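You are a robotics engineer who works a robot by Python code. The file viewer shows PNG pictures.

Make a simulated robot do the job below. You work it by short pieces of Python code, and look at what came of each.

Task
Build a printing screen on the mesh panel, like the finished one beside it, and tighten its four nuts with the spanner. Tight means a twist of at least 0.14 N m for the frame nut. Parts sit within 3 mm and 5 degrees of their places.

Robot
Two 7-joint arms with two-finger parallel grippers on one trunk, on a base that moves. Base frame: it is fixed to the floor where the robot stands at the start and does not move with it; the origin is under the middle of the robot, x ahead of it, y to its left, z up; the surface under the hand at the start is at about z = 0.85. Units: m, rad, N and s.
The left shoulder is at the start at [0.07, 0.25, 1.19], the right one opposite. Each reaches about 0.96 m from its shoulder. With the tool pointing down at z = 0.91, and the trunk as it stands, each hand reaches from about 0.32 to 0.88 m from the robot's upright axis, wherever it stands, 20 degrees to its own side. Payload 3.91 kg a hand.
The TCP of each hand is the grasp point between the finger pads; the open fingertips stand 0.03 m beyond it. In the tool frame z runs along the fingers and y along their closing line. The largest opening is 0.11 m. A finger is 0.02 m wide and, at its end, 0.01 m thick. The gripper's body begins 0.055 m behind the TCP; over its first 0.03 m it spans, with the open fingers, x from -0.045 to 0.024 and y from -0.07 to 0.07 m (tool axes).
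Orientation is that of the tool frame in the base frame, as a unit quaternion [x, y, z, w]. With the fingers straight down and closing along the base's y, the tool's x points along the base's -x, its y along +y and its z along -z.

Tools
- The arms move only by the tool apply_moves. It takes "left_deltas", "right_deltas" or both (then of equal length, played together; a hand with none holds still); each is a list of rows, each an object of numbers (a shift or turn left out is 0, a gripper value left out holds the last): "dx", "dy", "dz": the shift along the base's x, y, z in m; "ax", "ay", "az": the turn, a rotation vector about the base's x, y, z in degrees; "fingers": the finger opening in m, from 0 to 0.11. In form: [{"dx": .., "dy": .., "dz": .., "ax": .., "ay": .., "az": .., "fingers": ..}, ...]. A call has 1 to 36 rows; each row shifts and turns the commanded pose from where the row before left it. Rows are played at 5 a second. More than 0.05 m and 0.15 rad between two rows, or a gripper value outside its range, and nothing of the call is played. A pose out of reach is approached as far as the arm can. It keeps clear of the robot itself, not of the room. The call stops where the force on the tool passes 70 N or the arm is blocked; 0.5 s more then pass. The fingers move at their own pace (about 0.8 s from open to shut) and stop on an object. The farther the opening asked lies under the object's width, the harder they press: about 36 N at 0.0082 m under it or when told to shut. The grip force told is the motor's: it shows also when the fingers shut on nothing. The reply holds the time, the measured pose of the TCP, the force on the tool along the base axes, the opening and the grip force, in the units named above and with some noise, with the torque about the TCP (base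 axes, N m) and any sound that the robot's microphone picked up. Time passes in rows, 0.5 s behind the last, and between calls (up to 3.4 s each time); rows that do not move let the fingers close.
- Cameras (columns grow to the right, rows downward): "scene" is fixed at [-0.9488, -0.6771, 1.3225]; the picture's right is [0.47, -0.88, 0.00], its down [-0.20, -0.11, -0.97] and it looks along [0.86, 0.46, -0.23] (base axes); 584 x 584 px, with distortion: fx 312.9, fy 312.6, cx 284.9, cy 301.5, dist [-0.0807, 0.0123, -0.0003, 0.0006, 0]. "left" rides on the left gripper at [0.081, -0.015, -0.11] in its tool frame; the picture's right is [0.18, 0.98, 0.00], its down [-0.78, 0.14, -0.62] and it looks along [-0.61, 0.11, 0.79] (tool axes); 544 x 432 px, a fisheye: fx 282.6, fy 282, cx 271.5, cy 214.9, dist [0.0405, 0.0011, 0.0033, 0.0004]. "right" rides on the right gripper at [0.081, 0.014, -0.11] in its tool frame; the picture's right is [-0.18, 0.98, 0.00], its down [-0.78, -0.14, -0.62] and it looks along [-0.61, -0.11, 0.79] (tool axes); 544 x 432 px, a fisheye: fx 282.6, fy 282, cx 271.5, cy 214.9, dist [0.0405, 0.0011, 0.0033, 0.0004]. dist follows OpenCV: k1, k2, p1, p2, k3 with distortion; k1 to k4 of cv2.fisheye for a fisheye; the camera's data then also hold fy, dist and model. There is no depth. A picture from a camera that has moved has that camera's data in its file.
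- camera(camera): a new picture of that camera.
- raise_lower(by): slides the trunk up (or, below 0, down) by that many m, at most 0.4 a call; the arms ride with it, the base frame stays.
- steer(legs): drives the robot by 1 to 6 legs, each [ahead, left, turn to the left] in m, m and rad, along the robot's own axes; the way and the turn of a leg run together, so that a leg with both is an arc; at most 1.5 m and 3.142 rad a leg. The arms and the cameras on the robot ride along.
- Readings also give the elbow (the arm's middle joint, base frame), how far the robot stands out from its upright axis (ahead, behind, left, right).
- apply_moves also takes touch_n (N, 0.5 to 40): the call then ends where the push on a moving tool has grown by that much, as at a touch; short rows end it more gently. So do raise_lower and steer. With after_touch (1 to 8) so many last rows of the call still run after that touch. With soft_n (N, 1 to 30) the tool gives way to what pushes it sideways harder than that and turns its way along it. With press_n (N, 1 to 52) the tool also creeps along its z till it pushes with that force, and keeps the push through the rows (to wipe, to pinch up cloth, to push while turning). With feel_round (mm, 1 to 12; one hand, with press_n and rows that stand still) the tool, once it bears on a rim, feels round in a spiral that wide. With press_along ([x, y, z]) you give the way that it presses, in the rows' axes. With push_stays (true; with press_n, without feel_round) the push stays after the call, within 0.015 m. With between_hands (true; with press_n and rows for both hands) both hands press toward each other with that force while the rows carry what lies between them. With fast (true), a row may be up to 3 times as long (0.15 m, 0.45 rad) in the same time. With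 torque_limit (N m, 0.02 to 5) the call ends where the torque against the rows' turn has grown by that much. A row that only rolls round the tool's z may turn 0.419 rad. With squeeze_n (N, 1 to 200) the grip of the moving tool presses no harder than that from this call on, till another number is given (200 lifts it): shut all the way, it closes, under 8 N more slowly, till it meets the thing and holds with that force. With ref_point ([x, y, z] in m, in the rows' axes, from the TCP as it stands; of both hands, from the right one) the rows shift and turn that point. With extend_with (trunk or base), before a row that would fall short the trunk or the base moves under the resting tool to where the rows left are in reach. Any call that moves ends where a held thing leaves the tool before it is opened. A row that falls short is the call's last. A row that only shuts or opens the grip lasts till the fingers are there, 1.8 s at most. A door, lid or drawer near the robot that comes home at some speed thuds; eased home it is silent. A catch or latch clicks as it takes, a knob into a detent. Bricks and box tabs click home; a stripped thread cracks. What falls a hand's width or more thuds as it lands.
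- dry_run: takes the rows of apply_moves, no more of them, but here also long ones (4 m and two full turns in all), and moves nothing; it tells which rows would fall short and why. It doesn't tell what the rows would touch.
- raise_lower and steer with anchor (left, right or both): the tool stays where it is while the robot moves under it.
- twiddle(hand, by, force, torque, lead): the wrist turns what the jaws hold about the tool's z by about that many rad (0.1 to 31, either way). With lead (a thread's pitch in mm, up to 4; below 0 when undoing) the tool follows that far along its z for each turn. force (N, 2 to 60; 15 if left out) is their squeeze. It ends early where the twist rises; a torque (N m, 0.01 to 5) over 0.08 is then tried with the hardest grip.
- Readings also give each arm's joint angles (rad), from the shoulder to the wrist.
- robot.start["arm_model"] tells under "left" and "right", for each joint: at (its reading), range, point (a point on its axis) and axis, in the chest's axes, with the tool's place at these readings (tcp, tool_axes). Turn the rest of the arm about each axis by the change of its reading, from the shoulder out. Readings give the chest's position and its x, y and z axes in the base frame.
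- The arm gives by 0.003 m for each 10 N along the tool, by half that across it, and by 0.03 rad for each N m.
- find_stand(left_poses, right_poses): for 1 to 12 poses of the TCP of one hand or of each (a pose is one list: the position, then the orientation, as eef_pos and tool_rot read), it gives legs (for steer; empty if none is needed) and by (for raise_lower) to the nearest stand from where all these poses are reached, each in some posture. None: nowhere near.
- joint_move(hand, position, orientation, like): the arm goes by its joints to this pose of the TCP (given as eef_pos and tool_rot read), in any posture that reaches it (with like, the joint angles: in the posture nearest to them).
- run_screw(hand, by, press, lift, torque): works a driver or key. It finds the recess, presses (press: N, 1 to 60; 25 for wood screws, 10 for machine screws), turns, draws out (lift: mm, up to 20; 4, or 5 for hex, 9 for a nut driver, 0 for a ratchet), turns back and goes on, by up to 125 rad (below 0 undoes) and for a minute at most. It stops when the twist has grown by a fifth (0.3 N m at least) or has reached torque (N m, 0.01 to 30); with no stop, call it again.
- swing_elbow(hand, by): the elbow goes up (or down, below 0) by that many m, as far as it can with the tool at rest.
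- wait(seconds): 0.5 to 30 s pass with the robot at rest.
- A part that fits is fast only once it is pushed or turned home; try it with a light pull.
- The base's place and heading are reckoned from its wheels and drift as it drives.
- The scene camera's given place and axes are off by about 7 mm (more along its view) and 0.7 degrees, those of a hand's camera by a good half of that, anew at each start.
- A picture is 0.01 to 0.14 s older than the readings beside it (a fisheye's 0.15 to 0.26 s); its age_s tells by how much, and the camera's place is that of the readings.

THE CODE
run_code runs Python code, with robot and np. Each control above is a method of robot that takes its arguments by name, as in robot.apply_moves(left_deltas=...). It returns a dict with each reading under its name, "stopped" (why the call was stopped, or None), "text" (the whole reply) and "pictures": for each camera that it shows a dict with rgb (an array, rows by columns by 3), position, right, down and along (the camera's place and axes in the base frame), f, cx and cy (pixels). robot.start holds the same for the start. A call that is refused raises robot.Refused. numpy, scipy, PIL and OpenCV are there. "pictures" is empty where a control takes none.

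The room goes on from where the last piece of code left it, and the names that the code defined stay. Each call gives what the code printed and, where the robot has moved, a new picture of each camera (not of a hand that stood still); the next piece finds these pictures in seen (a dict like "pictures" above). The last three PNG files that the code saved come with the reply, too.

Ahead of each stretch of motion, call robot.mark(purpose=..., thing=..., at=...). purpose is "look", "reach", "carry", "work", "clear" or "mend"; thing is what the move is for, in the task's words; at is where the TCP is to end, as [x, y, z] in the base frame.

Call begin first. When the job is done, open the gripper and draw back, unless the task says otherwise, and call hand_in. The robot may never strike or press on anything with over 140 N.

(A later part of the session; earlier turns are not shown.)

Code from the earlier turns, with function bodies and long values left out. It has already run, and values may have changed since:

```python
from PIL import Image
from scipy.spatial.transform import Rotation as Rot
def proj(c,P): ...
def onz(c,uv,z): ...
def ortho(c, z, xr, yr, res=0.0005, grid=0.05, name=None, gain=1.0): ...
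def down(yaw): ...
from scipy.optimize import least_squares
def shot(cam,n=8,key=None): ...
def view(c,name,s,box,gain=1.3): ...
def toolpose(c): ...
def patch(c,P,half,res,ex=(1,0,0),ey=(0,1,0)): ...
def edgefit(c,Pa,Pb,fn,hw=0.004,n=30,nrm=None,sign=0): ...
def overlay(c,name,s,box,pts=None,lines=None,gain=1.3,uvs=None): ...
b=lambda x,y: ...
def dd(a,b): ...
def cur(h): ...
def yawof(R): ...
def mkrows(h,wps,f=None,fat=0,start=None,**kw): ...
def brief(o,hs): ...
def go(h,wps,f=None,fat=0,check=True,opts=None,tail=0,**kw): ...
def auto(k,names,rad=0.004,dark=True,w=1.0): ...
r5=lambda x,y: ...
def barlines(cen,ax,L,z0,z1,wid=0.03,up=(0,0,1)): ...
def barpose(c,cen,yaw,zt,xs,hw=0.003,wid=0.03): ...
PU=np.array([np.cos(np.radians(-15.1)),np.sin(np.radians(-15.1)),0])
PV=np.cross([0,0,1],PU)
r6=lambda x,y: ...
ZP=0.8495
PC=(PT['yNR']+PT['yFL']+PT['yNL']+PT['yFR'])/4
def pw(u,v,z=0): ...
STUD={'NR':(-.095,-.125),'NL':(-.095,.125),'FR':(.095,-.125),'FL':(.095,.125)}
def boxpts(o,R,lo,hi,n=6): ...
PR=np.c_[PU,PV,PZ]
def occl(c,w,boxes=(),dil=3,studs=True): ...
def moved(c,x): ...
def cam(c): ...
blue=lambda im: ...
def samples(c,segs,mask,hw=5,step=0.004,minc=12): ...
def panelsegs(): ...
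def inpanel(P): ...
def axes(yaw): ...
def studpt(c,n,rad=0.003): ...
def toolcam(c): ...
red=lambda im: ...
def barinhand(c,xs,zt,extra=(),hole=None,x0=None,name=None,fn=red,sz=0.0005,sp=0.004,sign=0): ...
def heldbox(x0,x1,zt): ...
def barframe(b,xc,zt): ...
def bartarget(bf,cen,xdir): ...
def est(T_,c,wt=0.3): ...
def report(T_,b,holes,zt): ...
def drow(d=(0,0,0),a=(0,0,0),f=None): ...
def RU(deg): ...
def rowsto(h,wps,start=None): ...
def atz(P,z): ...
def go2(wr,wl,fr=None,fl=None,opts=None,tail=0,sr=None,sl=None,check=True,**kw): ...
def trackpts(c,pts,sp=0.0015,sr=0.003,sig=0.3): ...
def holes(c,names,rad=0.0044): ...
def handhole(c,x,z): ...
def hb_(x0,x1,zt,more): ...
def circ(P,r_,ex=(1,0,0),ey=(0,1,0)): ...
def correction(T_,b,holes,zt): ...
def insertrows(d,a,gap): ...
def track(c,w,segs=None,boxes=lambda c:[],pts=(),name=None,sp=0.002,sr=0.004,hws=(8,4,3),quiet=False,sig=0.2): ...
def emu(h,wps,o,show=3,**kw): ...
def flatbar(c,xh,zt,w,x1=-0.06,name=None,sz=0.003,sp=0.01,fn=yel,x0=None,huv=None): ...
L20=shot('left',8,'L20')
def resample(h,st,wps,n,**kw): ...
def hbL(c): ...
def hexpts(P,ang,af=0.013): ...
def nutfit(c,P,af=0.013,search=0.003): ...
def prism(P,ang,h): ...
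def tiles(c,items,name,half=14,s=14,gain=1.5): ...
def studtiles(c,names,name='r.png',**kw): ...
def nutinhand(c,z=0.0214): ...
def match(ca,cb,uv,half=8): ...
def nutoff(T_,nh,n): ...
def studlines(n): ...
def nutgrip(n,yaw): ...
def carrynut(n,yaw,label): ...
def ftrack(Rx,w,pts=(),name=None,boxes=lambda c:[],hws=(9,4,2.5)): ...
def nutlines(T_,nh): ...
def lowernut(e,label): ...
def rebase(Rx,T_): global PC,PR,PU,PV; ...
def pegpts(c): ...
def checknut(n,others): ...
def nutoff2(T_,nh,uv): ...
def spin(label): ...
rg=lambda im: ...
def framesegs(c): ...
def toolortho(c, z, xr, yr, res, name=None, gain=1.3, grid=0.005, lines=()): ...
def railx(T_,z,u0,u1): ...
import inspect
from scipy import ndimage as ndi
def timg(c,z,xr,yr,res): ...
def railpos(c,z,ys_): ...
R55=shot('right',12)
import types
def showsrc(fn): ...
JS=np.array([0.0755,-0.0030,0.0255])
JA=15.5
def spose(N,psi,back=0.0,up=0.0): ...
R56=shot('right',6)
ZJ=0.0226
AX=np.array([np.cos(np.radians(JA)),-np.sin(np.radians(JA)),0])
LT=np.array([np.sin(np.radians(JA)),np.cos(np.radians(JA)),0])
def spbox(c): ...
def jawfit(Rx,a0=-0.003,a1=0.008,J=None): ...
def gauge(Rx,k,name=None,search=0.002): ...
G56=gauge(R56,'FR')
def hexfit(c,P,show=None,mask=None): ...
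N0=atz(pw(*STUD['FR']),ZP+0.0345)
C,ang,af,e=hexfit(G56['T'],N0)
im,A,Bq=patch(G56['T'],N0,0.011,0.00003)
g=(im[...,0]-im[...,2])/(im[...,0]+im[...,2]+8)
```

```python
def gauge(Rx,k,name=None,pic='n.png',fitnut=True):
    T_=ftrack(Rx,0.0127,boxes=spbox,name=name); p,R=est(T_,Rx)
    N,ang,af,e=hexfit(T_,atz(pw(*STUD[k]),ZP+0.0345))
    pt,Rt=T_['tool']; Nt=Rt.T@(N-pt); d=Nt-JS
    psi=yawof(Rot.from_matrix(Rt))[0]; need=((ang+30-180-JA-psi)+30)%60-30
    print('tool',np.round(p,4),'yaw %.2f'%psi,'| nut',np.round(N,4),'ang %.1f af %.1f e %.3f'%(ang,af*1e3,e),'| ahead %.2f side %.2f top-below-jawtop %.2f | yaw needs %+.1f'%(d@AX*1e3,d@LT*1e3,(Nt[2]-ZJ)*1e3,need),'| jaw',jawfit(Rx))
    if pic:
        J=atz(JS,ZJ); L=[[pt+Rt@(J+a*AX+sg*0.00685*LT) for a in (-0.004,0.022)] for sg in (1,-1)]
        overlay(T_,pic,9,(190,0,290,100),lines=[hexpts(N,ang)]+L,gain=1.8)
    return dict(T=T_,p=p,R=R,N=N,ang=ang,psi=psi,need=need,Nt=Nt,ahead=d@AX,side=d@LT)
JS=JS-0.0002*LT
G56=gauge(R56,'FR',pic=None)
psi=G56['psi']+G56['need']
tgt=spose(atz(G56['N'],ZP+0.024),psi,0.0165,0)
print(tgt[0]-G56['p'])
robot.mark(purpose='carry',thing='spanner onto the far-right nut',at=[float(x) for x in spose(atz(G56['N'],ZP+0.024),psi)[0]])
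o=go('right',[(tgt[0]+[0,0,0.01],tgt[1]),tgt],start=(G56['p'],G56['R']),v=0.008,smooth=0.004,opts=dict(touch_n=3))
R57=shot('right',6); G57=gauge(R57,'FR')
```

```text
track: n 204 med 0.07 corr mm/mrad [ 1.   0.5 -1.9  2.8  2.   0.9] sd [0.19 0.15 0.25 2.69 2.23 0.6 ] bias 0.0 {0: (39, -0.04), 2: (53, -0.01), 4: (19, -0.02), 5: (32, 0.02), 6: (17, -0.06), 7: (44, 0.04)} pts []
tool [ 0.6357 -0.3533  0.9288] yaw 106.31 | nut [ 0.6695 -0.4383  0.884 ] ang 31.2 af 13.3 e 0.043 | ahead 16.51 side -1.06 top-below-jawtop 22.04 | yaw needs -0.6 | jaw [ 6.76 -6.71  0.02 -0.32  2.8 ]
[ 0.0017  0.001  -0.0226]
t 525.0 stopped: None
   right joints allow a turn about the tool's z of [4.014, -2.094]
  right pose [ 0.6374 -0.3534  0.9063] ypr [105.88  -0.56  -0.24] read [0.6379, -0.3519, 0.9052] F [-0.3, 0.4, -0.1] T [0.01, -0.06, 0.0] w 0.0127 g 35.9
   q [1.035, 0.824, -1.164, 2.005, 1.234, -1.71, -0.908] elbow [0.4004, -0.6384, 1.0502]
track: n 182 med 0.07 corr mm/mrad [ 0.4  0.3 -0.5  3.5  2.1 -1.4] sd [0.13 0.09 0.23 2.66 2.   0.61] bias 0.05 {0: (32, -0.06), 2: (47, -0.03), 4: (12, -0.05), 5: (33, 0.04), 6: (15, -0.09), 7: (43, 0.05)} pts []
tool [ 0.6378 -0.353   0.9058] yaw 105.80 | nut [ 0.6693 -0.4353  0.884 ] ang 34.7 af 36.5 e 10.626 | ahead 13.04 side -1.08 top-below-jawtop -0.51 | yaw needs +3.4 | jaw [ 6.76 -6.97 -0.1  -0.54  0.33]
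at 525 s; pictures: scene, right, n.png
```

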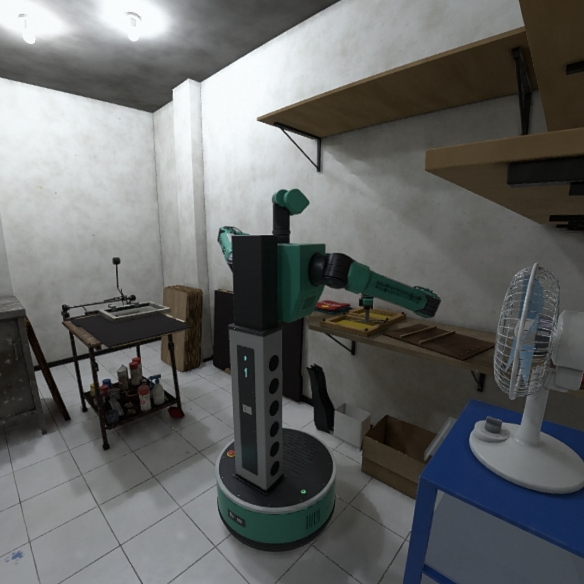

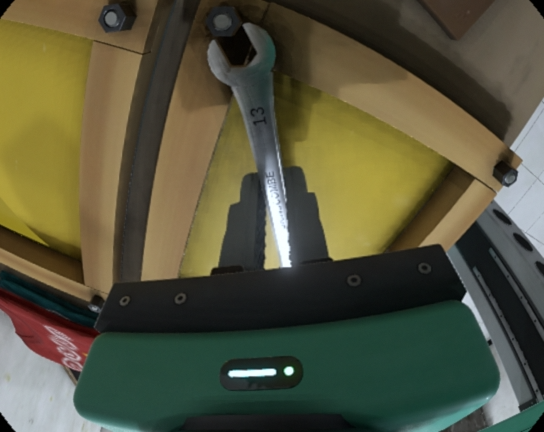

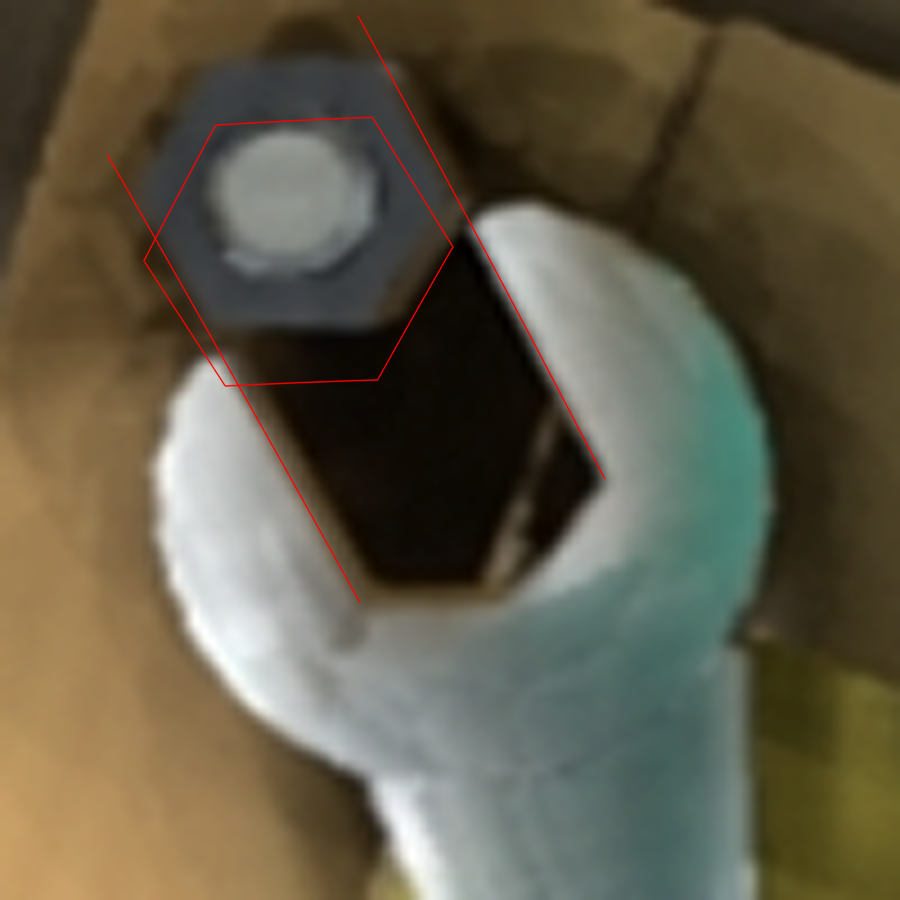

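```python
def hexfit(c,P):
    P=np.array(P,float); im,A,Bq=patch(c,P,0.011,0.0001); im=np.maximum(im,0)
    W=P+A.reshape(-1,1)*[1,0,0]+Bq.reshape(-1,1)*[0,1,0]; uv=proj(c,W); inside=(uv[:,1]>1.0).reshape(A.shape)
    g=np.clip((im[...,0]-im[...,2])/(im[...,0]+im[...,2]+4),-0.1,0.33)
    rr=np.hypot(A,Bq); br=im[...,2]
    ring=np.median(br[(rr>0.005)&(rr<0.006)&inside])
    ok=inside&(rr>0.0048)&(rr<0.0092)&~ndi.binary_dilation(br>max(ring*1.7,ring+40),iterations=6)
    a0,b0,y=A[ok],Bq[ok],g[ok]
    def f(x):
        a=a0-x[0]; b=b0-x[1]; h=np.max([a*np.cos(x[2]+k*np.pi/3)+b*np.sin(x[2]+k*np.pi/3) for k in range(6)],0)
        s=1/(1+np.exp(np.clip((h-x[3]/2)/0.0003,-40,40))); X=np.c_[s,1-s]
        co=np.linalg.lstsq(X,y,rcond=None)[0]; return np.r_[X@co-y,(x[3]-0.0131)/0.0003]
    best=min((least_squares(f,[0,0,t,0.013],x_scale=[1e-3,1e-3,.1,1e-3]) for t in (0,0.35,0.7)),key=lambda s:s.cost)
    x=best.x; return P+[x[0],x[1],0],np.degrees(x[2])%60,x[3],np.sqrt(2*best.cost/len(y))
G57=gauge(R57,'FR',pic=None)
def slide(G,dist,side=0.0,dyaw=0.0,touch=2.5):
    R=G['R']; a=R.apply(AX); a[2]=0; l=R.apply(LT); l[2]=0
    fr=np.array([0.2,0.25,0.22,0.16,0.11,0.06]); fs=[0.7,0.3,0,0,0,0]
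    rows=[drow(a*dist*f_+l*side*s_,(0,0,dyaw*s_)) for f_,s_ in zip(fr,fs)]
    o=robot.apply_moves(right_deltas=rows+[drow(),drow()],touch_n=touch); brief(o,['right']); return o
if 0.015<G57['ahead']<0.018 and abs(G57['side'])<0.0006:
    o=slide(G57,G57['ahead']-0.0002,G57['side'])
    R58=shot('right',6); G58=gauge(R58,'FR')
```

```text
track: n 182 med 0.07 corr mm/mrad [ 0.4  0.3 -0.5  3.5  2.1 -1.4] sd [0.13 0.09 0.23 2.66 2.   0.61] bias 0.05 {0: (32, -0.06), 2: (47, -0.03), 4: (12, -0.05), 5: (33, 0.04), 6: (15, -0.09), 7: (43, 0.05)} pts []
tool [ 0.6378 -0.353   0.9058] yaw 105.80 | nut [ 0.6696 -0.4381  0.884 ] ang 30.1 af 13.3 e 0.028 | ahead 15.60 side 0.07 top-below-jawtop -0.51 | yaw needs -1.2 | jaw [ 6.76 -6.97 -0.1  -0.54  0.33]
t 526.1 stopped: stopped in row 3 (right hand): the force on the tool changed by as much as was asked; the commanded pose now lies on the row's line, as far along as the tool got
   right joints allow a turn about the tool's z of [4.014, -2.094]
   stopped in row 3 (right hand) the force on the tool changed by as much as was asked; the commanded pose now lies on the row's line, as far along as the tool got
  right pose [ 0.6379 -0.3533  0.9068] ypr [105.81  -0.63  -0.25] read [0.6373, -0.3545, 0.9059] F [0.0, -0.3, -0.7] T [0.02, 0.04, 0.03] w 0.0127 g 36.3
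   q [1.035, 0.824, -1.162, 2.004, 1.234, -1.71, -0.911] elbow [0.4029, -0.6383, 1.0502]
track: n 181 med 0.06 corr mm/mrad [-1.4  1.2 -1.8  3.1  2.7 -3.8] sd [0.13 0.09 0.23 2.59 1.99 0.62] bias 0.03 {0: (32, -0.02), 2: (49, -0.03), 4: (12, -0.03), 5: (32, 0.05), 6: (13, -0.06), 7: (43, 0.06)} pts []
tool [ 0.6366 -0.352   0.905 ] yaw 105.59 | nut [ 0.6697 -0.4382  0.884 ] ang 30.4 af 13.2 e 0.022 | ahead 17.21 side -0.79 top-below-jawtop -1.20 | yaw needs -0.7 | jaw [ 6.73 -6.83 -0.05  0.1  -4.32]
at 526 s; pictures: scene, n.png
```

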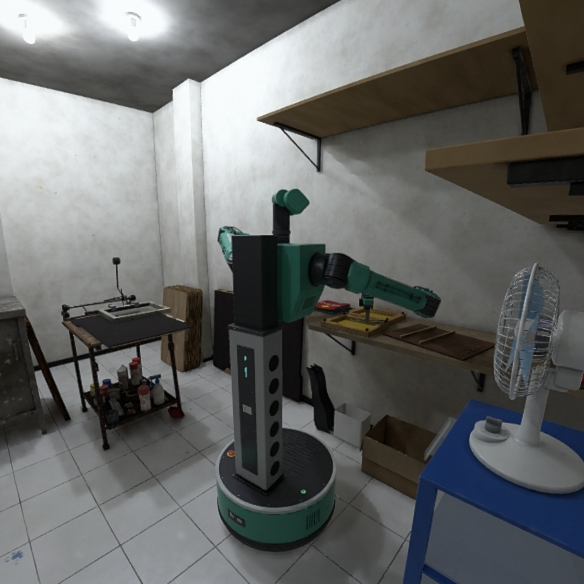

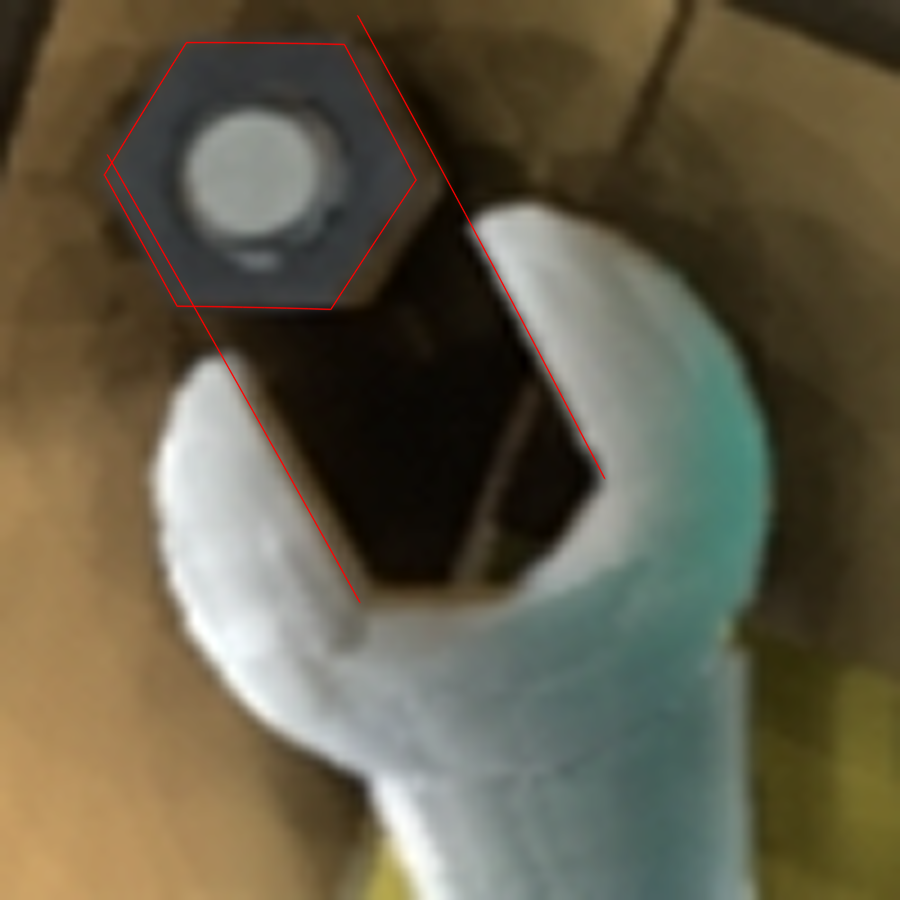

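```python
def step(G,dist,side=0.0,dyaw=0.0,dz=0.0,touch=3,n=2):
    R=G['R']; a=R.apply(AX); a[2]=0; l=R.apply(LT); l[2]=0
    J=R.apply(JS); J[2]=0
    d=a*dist+l*side+np.array([0,0,dz])+(J-Rot.from_euler('z',dyaw,degrees=True).apply(J))
    o=robot.apply_moves(right_deltas=[drow(d/n,(0,0,dyaw/n)) for i in range(n)],**({'touch_n':touch} if touch else {})); brief(o,['right']); return o
o=step(G58,0.0025,-0.0007,0,0.0005)
R59=shot('right',6); G59=gauge(R59,'FR')
```

```text
t 526.9 stopped: None
   right joints allow a turn about the tool's z of [4.014, -2.094]
  right pose [ 0.6406 -0.3557  0.9052] ypr [105.9   -0.57  -0.2 ] read [0.6392, -0.3557, 0.905] F [-0.1, 0.2, 0.5] T [0.03, 0.0, -0.01] w 0.0127 g 36.4
   q [1.037, 0.826, -1.162, 1.997, 1.234, -1.709, -0.918] elbow [0.4001, -0.6387, 1.0504]
track: n 181 med 0.06 corr mm/mrad [-2.6  2.9 -0.3  2.8  3.  -4.2] sd [0.13 0.09 0.23 2.65 2.   0.61] bias 0.04 {0: (32, -0.04), 2: (47, -0.01), 4: (12, -0.02), 5: (33, 0.02), 6: (13, -0.06), 7: (44, 0.03)} pts []
tool [ 0.638  -0.3528  0.9049] yaw 105.66 | nut [ 0.6697 -0.4381  0.884 ] ang 30.6 af 13.3 e 0.026 | ahead 15.77 side 0.10 top-below-jawtop -1.37 | yaw needs -0.6 | jaw [ 6.72 -6.79 -0.04  0.17 -3.36]
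at 527 s; pictures: scene, n.png
```

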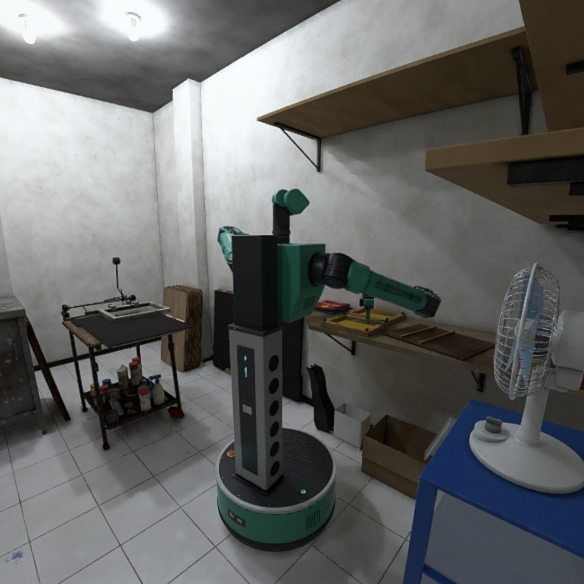

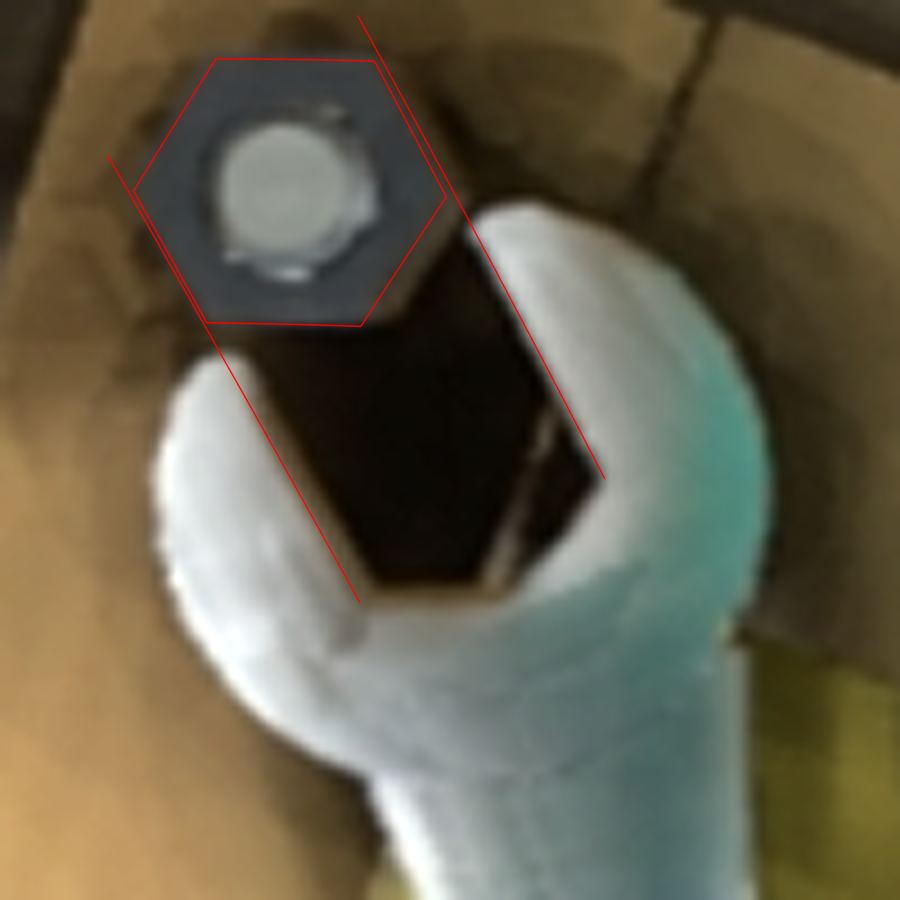

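```python
o=step(G59,0.0033,0.0,0,0.0,touch=None,n=3)
R60=shot('right',6); G60=gauge(R60,'FR')
```

```text
t 527.7 stopped: None
   right joints allow a turn about the tool's z of [4.014, -2.094]
  right pose [ 0.6418 -0.3588  0.9065] ypr [105.84  -0.61  -0.21] read [0.641, -0.3583, 0.9042] F [0.6, 0.0, -1.1] T [0.02, 0.0, -0.04] w 0.0127 g 36.3
   q [1.037, 0.827, -1.161, 1.991, 1.236, -1.707, -0.925] elbow [0.4009, -0.6379, 1.054]
track: n 182 med 0.07 corr mm/mrad [-2.5  4.2 -0.7  3.2  3.8 -6.5] sd [0.13 0.09 0.24 2.69 2.04 0.61] bias 0.03 {0: (32, -0.05), 2: (46, -0.02), 4: (12, -0.06), 5: (32, 0.03), 6: (16, -0.08), 7: (44, 0.05)} pts []
tool [ 0.6394 -0.3546  0.9059] yaw 105.47 | nut [ 0.6696 -0.438   0.884 ] ang 30.9 af 13.3 e 0.032 | ahead 13.46 side 0.04 top-below-jawtop -0.49 | yaw needs -0.1 | jaw [ 6.7  -6.67  0.01 -0.27  2.61]
at 528 s; pictures: scene, n.png
```

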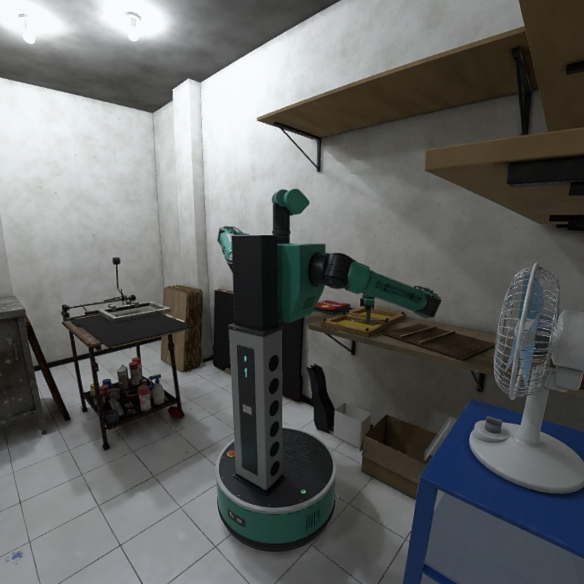

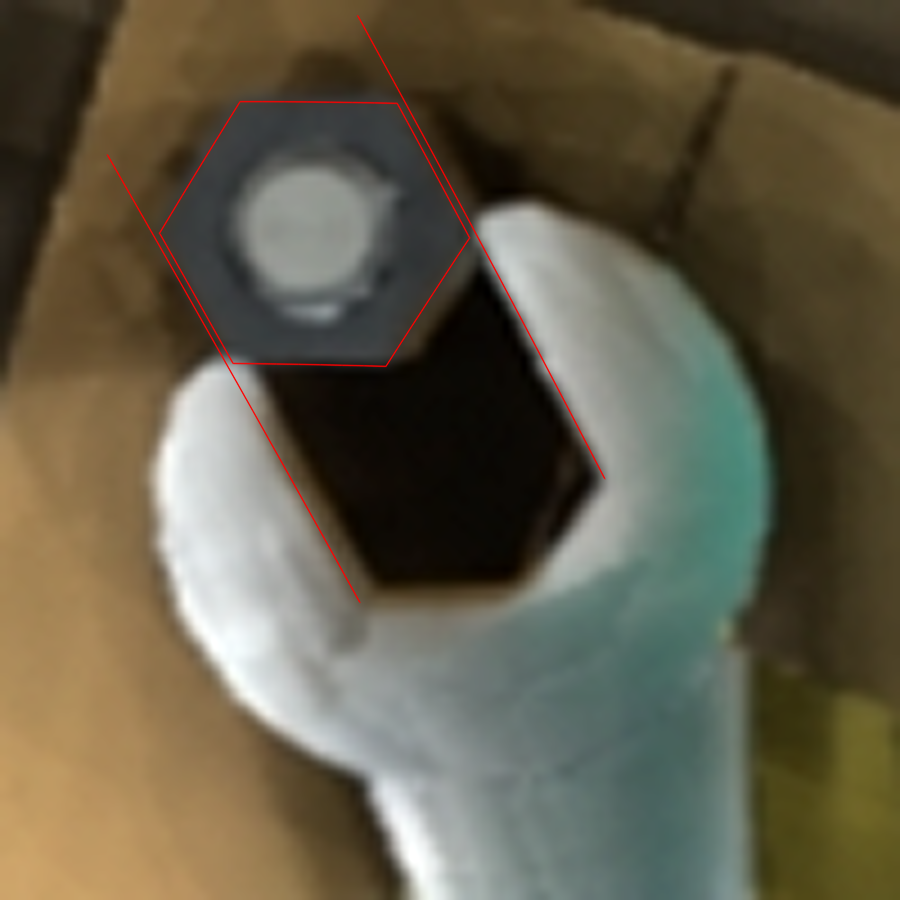

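```python
o=step(G60,0.0132,0.0,0,0.0,touch=3.5,n=7)
R61=shot('right',6); G61=gauge(R61,'FR')
```

```text
t 529.4 stopped: None
   right joints allow a turn about the tool's z of [4.014, -2.094]
  right pose [ 0.648  -0.3688  0.9065] ypr [105.8   -0.53  -0.23] read [0.646, -0.3691, 0.9053] F [-0.3, 2.0, -0.7] T [0.04, 0.02, 0.0] w 0.0127 g 36.0
   q [1.04, 0.84, -1.155, 1.969, 1.241, -1.7, -0.958] elbow [0.3947, -0.6394, 1.0561]
track: n 166 med 0.05 corr mm/mrad [-2.5  3.4 -0.6  1.5  1.6 -3.1] sd [0.13 0.1  0.3  3.35 2.23 0.65] bias 0.03 {0: (21, -0.07), 2: (40, -0.01), 4: (9, -0.04), 5: (35, 0.02), 6: (13, -0.05), 7: (48, 0.03)} pts []
tool [ 0.6455 -0.3654  0.9059] yaw 105.62 | nut [ 0.6694 -0.4376  0.884 ] ang 29.5 af 14.1 e 0.052 | ahead 0.46 side -0.09 top-below-jawtop -0.37 | yaw needs -1.7 | jaw [ 6.75 -6.72  0.01 -0.79  3.67]
at 529 s; pictures: scene, right, n.png
```

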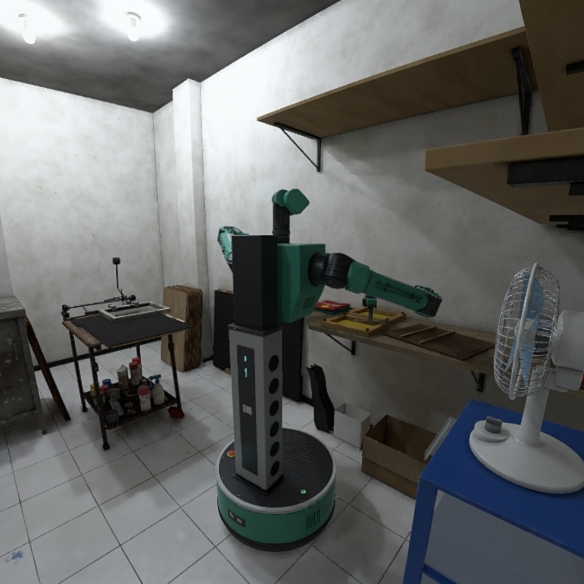

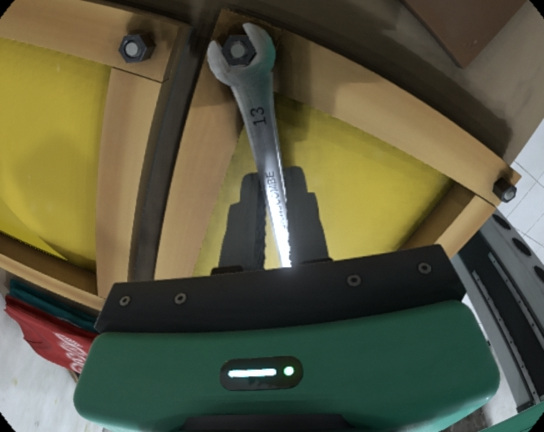

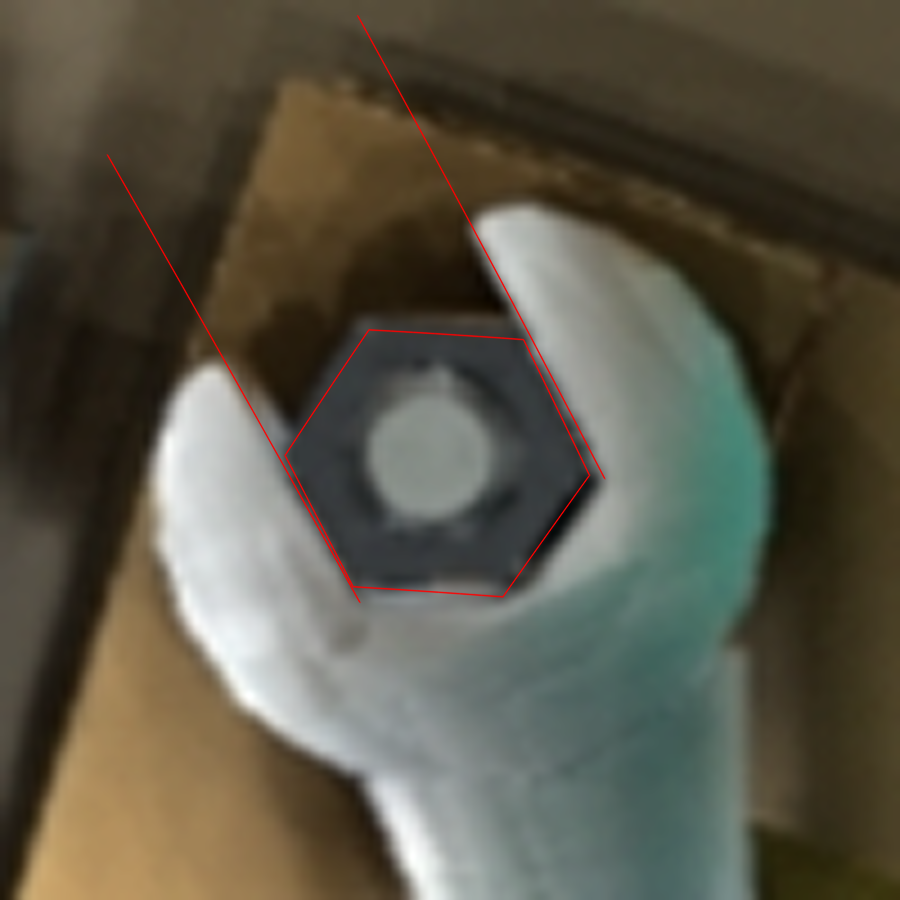

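```python
o_=robot.camera(camera='right'); print(o_['text']); print(o_.keys())
o_=robot.camera(camera='right'); print(o_['text'])
o_=robot.dry_run(right_deltas=[drow()]); print(o_['text'], o_.keys())
```

```text
taken
dict_keys(['stopped', 'text', 'taken', 'pictures'])
taken
every row is in reach dict_keys(['stopped', 'text', 'every row is in reach', 'pictures'])
at 529 s; pictures: scene
```

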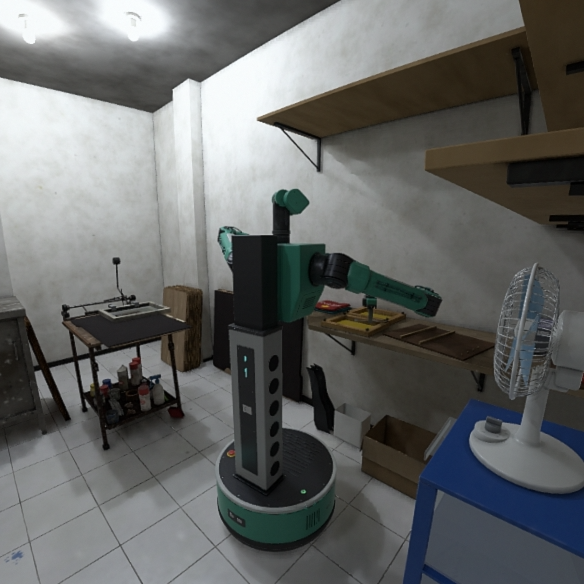

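```python
def twist(o,R):
    r_=-R.apply(JS+0.0006*AX); F=np.array(o.get('right_mean force',o['right_contact_force'])); T_=np.array(o['right_torque'])
    tau=T_[2]+r_[0]*F[1]-r_[1]*F[0]
    print('twist at nut %.3f (wrist %.2f, lever %.3f) | F along jaw %.1f across %.1f up %.1f'%(tau,T_[2],tau-T_[2],F@R.apply(AX),F@R.apply(LT),F[2])); return tau
def turn(G,deg,n,lim=0.3,still=4):
    R=G['R']; rp=R.apply(JS+0.0006*AX); rp[2]=0
    rows=[drow(a=(0,0,deg/n)) for i in range(n)]+[drow() for i in range(still)]
    o=robot.apply_moves(right_deltas=rows,ref_point=[float(x) for x in rp],**({'torque_limit':lim} if lim else {})); brief(o,['right'])
    twist(o,cur('right')[1]); return o
pe=spose(atz(G59['N'],ZP+0.024),G61['psi']-14)[0]
robot.mark(purpose='work',thing='tighten the far-right nut with the spanner',at=[float(x) for x in pe])
o=turn(G61,-11,8)
R62=shot('right',6); G62=gauge(R62,'FR')
view(R62,'r62.png',2,(0,0,544,432))
```

```text
t 533.1 stopped: None
   left_mean force [-0.18, -0.05, -0.19]
   right_mean force [0.74, -0.27, -0.37]
   right joints allow a turn about the tool's z of [3.84, -2.269]
  right pose [ 0.6627 -0.3659  0.9075] ypr [94.9  -0.38 -0.44] read [0.6625, -0.3644, 0.9052] F [1.6, -0.8, -0.2] T [-0.04, -0.01, 0.22] w 0.0127 g 36.1
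   q [1.04, 0.803, -1.14, 1.92, 1.229, -1.719, -0.789] elbow [0.4061, -0.6331, 1.0514]
twist at nut 0.167 (wrist 0.22, lever -0.053) | F along jaw 0.5 across -0.6 up -0.4
track: n 152 med 0.06 corr mm/mrad [-5.8  3.5 -2.3  2.2  2.5 26.3] sd [0.19 0.09 0.35 3.03 2.73 0.66] bias 0.05 {2: (35, 0.0), 4: (16, -0.03), 5: (35, -0.0), 6: (19, -0.03), 7: (47, 0.03)} pts []
tool [ 0.6568 -0.3624  0.9052] yaw 96.40 | nut [ 0.6694 -0.4377  0.884 ] ang 20.7 af 14.2 e 0.050 | ahead 0.80 side -0.59 top-below-jawtop -0.92 | yaw needs -1.2 | jaw [ 6.11 -7.58 -0.74 -0.81 -3.39]
at 533 s; pictures: scene, right, n.png, r62.png
```

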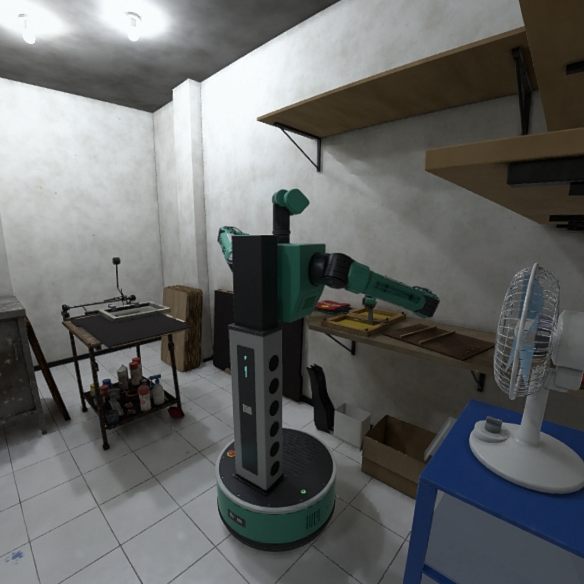

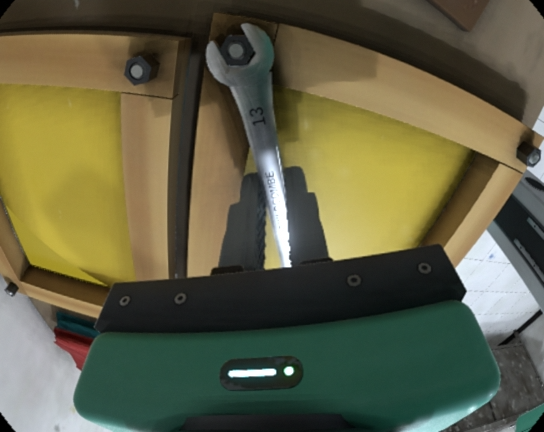

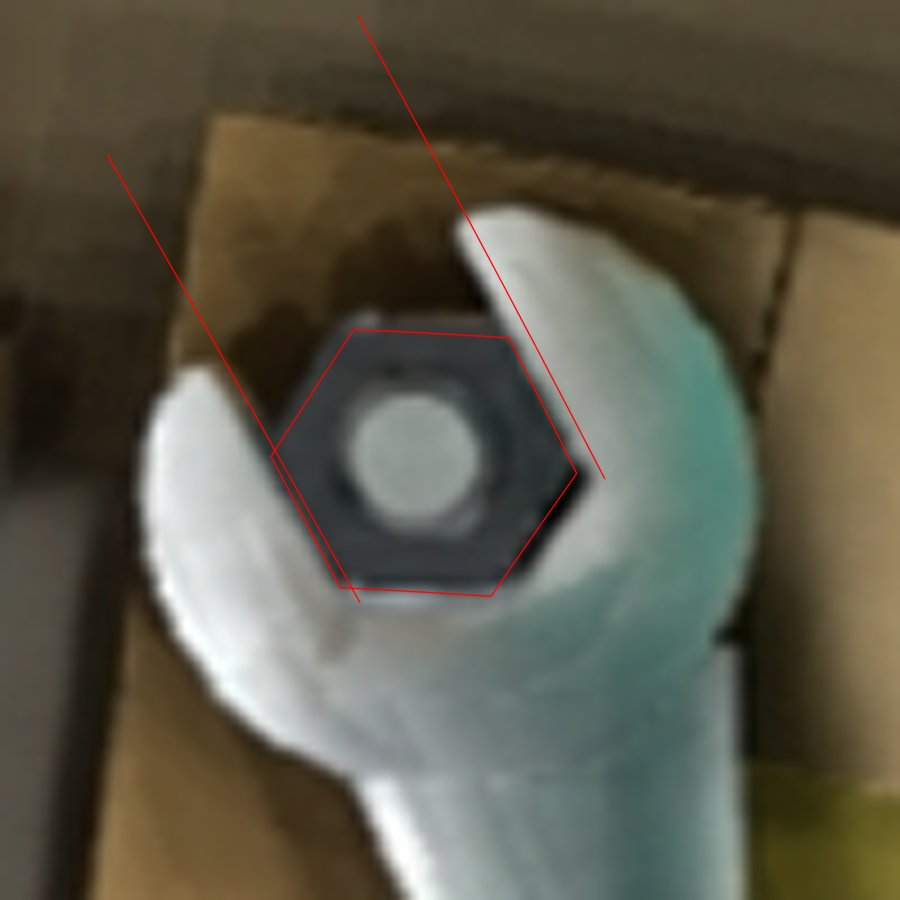

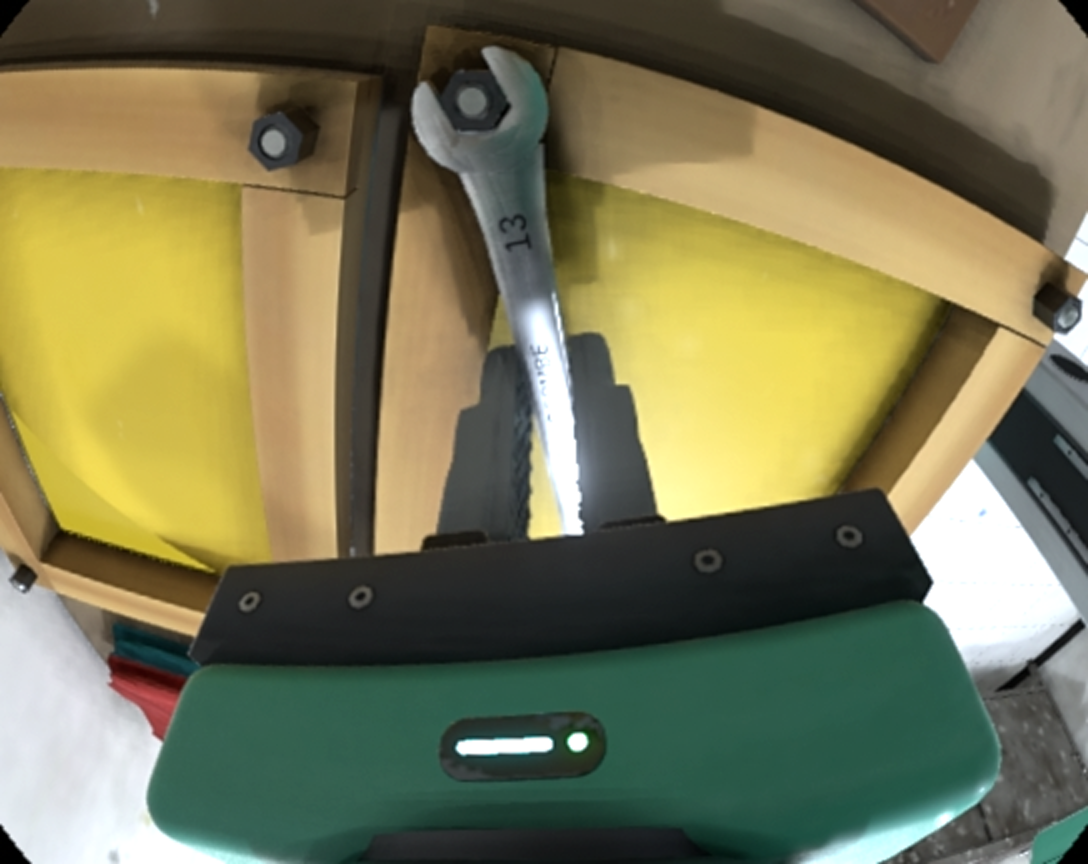

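```python
R62=shot('right',8)
T62=ftrack(R62,0.0127,boxes=spbox)
# frame pose now, from the change of the tracking correction since before the turn
def rebase2(Ra,Ta,Rb,Tb):
    global PC,PU,PV,PR
    a=np.radians((yawof(Rot.from_matrix(toolpose(Rb)[1]))[0]-yawof(Rot.from_matrix(Tb['tool'][1]))[0])-(yawof(Rot.from_matrix(toolpose(Ra)[1]))[0]-yawof(Rot.from_matrix(Ta['tool'][1]))[0]))
    return np.degrees(a)
print('frame turned',rebase2(R57,G57['T'],R62,T62),rebase2(R61,G61['T'],R62,T62))
# the model and the surroundings in panel coordinates, from the hover picture
def uvz(c,px,z): return np.round(inpanel(onz(c,np.array(px,float),ZP+z)),4)
for nm,c,pts in [('R56',G56['T'],{'model nut NR':((129,17),.036),'model nut NL':((100.5,289),.036)}),('R61',G61['T'],{'model nut NR':((132,47),.036)}),('R62',T62,{'model nut NR':((136.5,71),.036),'model nut FL':((9,290),.036)})]:
    for k,(px,z) in pts.items(): print(nm,k,uvz(c,px,z))
L20=shot('left',4); view(L20,'l.png',2,(0,0,544,432))
print(cur('left')[0],yawof(cur('left')[1]),inpanel(cur('left')[0]))
ortho(cam(L20),0.88,(0.4,1.1),(-0.3,0.4),res=0.001,name='o.png',gain=1.3)
```

```text
track: n 151 med 0.06 corr mm/mrad [-5.9  3.5 -2.3  2.1  2.5 26.2] sd [0.19 0.09 0.35 3.03 2.73 0.66] bias 0.05 {2: (35, 0.0), 4: (16, -0.03), 5: (35, 0.02), 6: (19, -0.02), 7: (46, 0.03)} pts []
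frame turned -1.5867402086627038 -1.6791877309387075
Traceback (most recent call last):
  File "code123", line 12, in <module>
    for k,(px,z) in pts.items(): print(nm,k,uvz(c,px,z))
                                            ~~~^^^^^^^^
  File "code123", line 10, in uvz
    def uvz(c,px,z): return np.round(inpanel(onz(c,np.array(px,float),ZP+z)),4)
                                     ~~~~~~~^^^^^^^^^^^^^^^^^^^^^^^^^^^^^^^^
  File "code21", line 70, in inpanel
    def inpanel(P): return PR.T@(np.array(P)-PC)
                           ~~~~^^~~~~~~~~~~~~~~~
ValueError: matmul: Input operand 1 has a mismatch in its core dimension 0, with gufunc signature (n?,k),(k,m?)->(n?,m?) (size 1 is different from 3)
at 533 s; pictures: none, as the robot has not moved
```

```python
def uvz(c,px,z): return np.round(inpanel(np.ravel(onz(c,np.array(px,float),ZP+z))),4)
for nm,c,pts in [('R56',G56['T'],{'model nut NR':((129,17),.036),'model nut NL':((100.5,289),.036)}),('R61',G61['T'],{'model nut NR':((132,47),.036)}),('R62',T62,{'model nut NR':((136.5,71),.036),'model nut FL':((9,290),.036)})]:
    for k,(px,z) in pts.items(): print(nm,k,uvz(c,px,z))
L20=shot('left',4); view(L20,'l.png',2,(0,0,544,432))
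print(cur('left')[0],yawof(cur('left')[1]),inpanel(cur('left')[0]))
ortho(cam(L20),0.88,(0.4,1.1),(-0.3,0.4),res=0.001,name='o.png',gain=1.3)
```

```text
R56 model nut NR [ 0.1458 -0.1122  0.036 ]
R56 model nut NL [0.1515 0.1358 0.036 ]
R61 model nut NR [ 0.1426 -0.1114  0.036 ]
R62 model nut NR [ 0.14   -0.1082  0.036 ]
R62 model nut FL [0.3266 0.1331 0.036 ]
[0.6945 0.1283 1.0303] [74.8635  0.0408 -0.0847] [-0.0438  0.4258  0.1808]
at 533 s; pictures: l.png, o.png
```

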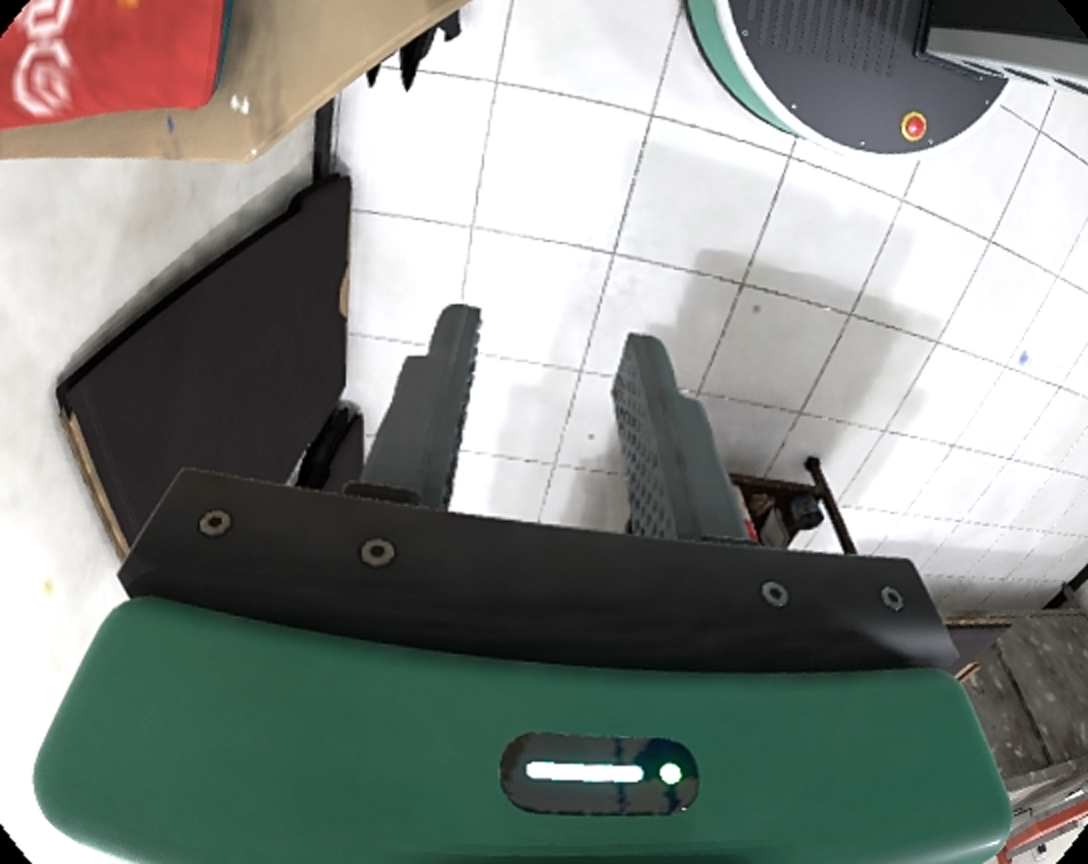

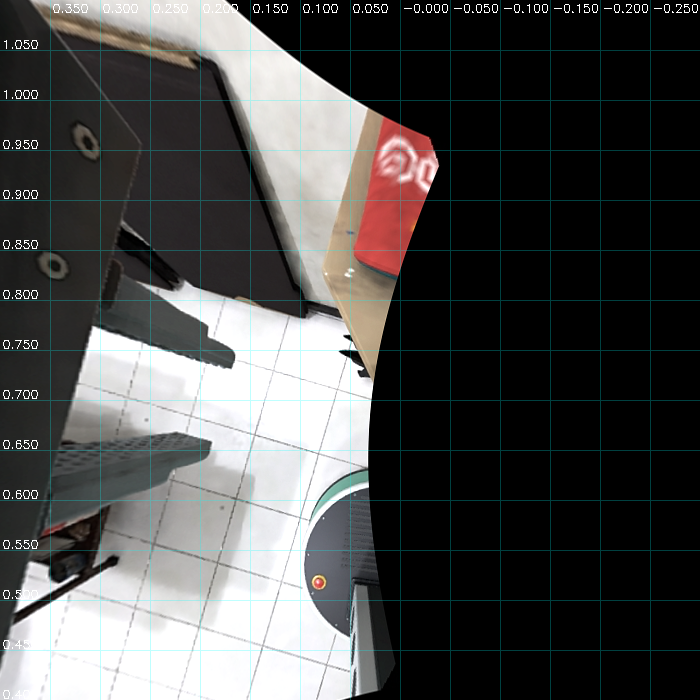

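```python
rebase(R62,T62)
NUT={k:pw(*STUD[k],0.024) for k in STUD}; HD=np.degrees(np.arctan2(PU[1],PU[0]))
def hold(u,v,tilt,az=0,up=0.0):
    """fingertips on the bar; the hand leans outward (+v turned by az)"""
    R0_=down(HD+90+az); y=R0_.apply([0,1,0]); R=Rot.from_rotvec(y*np.radians(-tilt))*R0_
    if R.apply([0,0,1])@R0_.apply([1,0,0])<0: R=Rot.from_rotvec(y*np.radians(tilt))*R0_
    return pw(u,v,0.024+up)-R.apply([-0.007,0,0.031]),R
def unwind(a,b):
    n=max(1,int(np.ceil(abs(b-a)/80))); return [a+(b-a)*(i+1)/n for i in range(n)]
def both(lw,rw):
    n=len(lw)+len(rw); L=rowsto('left',lw)+[drow()]*len(rw); Rr=[drow()]*len(lw)+rowsto('right',rw)
    return robot.dry_run(left_deltas=L,right_deltas=Rr)['text']
def route(seq,psi0=95):
    w=[spose(NUT['FR'],psi0,0.0165,0.04)]
    for k,ps in seq:
        a=w[-1][0]; b=spose(NUT[k],ps,0.0165,0.04)[0]; ys=unwind(psi0,ps)
        w+=[(a+(b-a)*(i+1)/len(ys),down(y)) for i,y in enumerate(ys)]
        w+=[spose(NUT[k],ps),spose(NUT[k],ps-17),spose(NUT[k],ps-17,0.0165,0.04)]; psi0=ps-17
        print(k,ps,'rows up to',len(w)+1)
    return w
hp=hold(0,0.125,40); print(hp[0],hp[1].as_matrix())
for seq in ([('FL',240.5),('NL',189.5),('NR',95.5)],[('NR',95.5),('NL',189.5)],[('NR',35.5),('FL',-59.5)],[('NR',95.5),('NL',129.5)]):
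    print(seq); print(both([hp],route(seq))); print()
```

```text
panel moved mm [ 6.007  -9.2192  0.    ] heading -18.181919221145215
[ 0.6655 -0.1619  0.9017] [[-0.239  -0.9501 -0.2006]
 [-0.7278  0.312  -0.6107]
 [ 0.6428  0.     -0.766 ]]
[('FL', 240.5), ('NL', 189.5), ('NR', 95.5)]
FL 240.5 rows up to 7
NL 189.5 rows up to 11
NR 95.5 rows up to 15
right hand would fall short: row 4, 5 (row 4: joint 7 at its end (1 is at the shoulder); short by 0.006 m and 0.192 rad; another posture of the arm reaches the last pose; with extend_with the robot looks for a place from which the rows are in reach)

[('NR', 95.5), ('NL', 189.5)]
NR 95.5 rows up to 6
NL 189.5 rows up to 11
every row is in reach

[('NR', 35.5), ('FL', -59.5)]
NR 35.5 rows up to 6
FL -59.5 rows up to 10
every row is in reach

[('NR', 95.5), ('NL', 129.5)]
NR 95.5 rows up to 6
NL 129.5 rows up to 10
every row is in reach
at 533 s; pictures: scene
```

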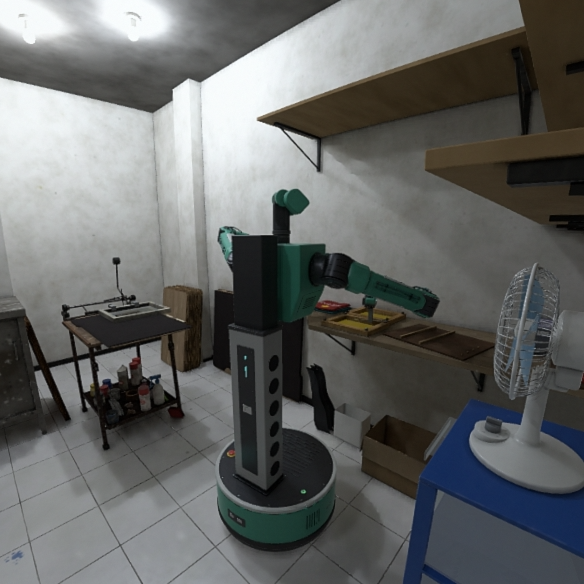

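```python
hB=hold(-0.095,0.055,35,55); hA=hold(0.035,0.125,35,0)
print(yawof(hB[1]),inpanel(hB[0]),inpanel(hB[0]+hB[1].apply([0.081,-0.015,-0.11])))
print('B',both([hB],route([('FL',120.5)])))
print('A',both([hA],route([('NR',95.5),('NL',129.5)])))
print('test clash',both([hA],route([('NR',35.5),('NL',9.5)])))
S=shot('scene',4)
overlay(cam(S),'s.png',8,(295,290,425,350),lines=[[pw(-.11,-.14,0),pw(-.11,.14,0),pw(.11,.14,0)]],pts=[pw(-0.095,0.055,0.024),pw(0.035,0.125,0.024)],gain=1.5)
```

```text
[121.5169 -20.1043 -29.2726] [-0.1049  0.0619  0.0534] [-0.0936  0.0723  0.19  ]
FL 120.5 rows up to 6
B every row is in reach
NR 95.5 rows up to 6
NL 129.5 rows up to 10
A every row is in reach
NR 35.5 rows up to 6
NL 9.5 rows up to 10
test clash right hand would fall short: row 7, 10 (row 7: the arm would meet the other arm; short by 0.019 m and 0.017 rad; another posture of the arm reaches the last pose; with extend_with the robot looks for a place from which the rows are in reach)
Traceback (most recent call last):
  File "code126", line 7, in <module>
    overlay(cam(S),'s.png',8,(295,290,425,350),lines=[[pw(-.11,-.14,0),pw(-.11,.14,0),pw(.11,.14,0)]],pts=[pw(-0.095,0.055,0.024),pw(0.035,0.125,0.024)],gain=1.5)
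            ~~~^^^
  File "code21", line 32, in cam
    d=cc(c); d['tool']=toolpose(c); return d
  File "code9", line 16, in cc
    cal=CAL[c['cam']] if cal is None else cal
        ~~~^^^^^^^^^^
KeyError: 'scene'
at 533 s; pictures: scene
```

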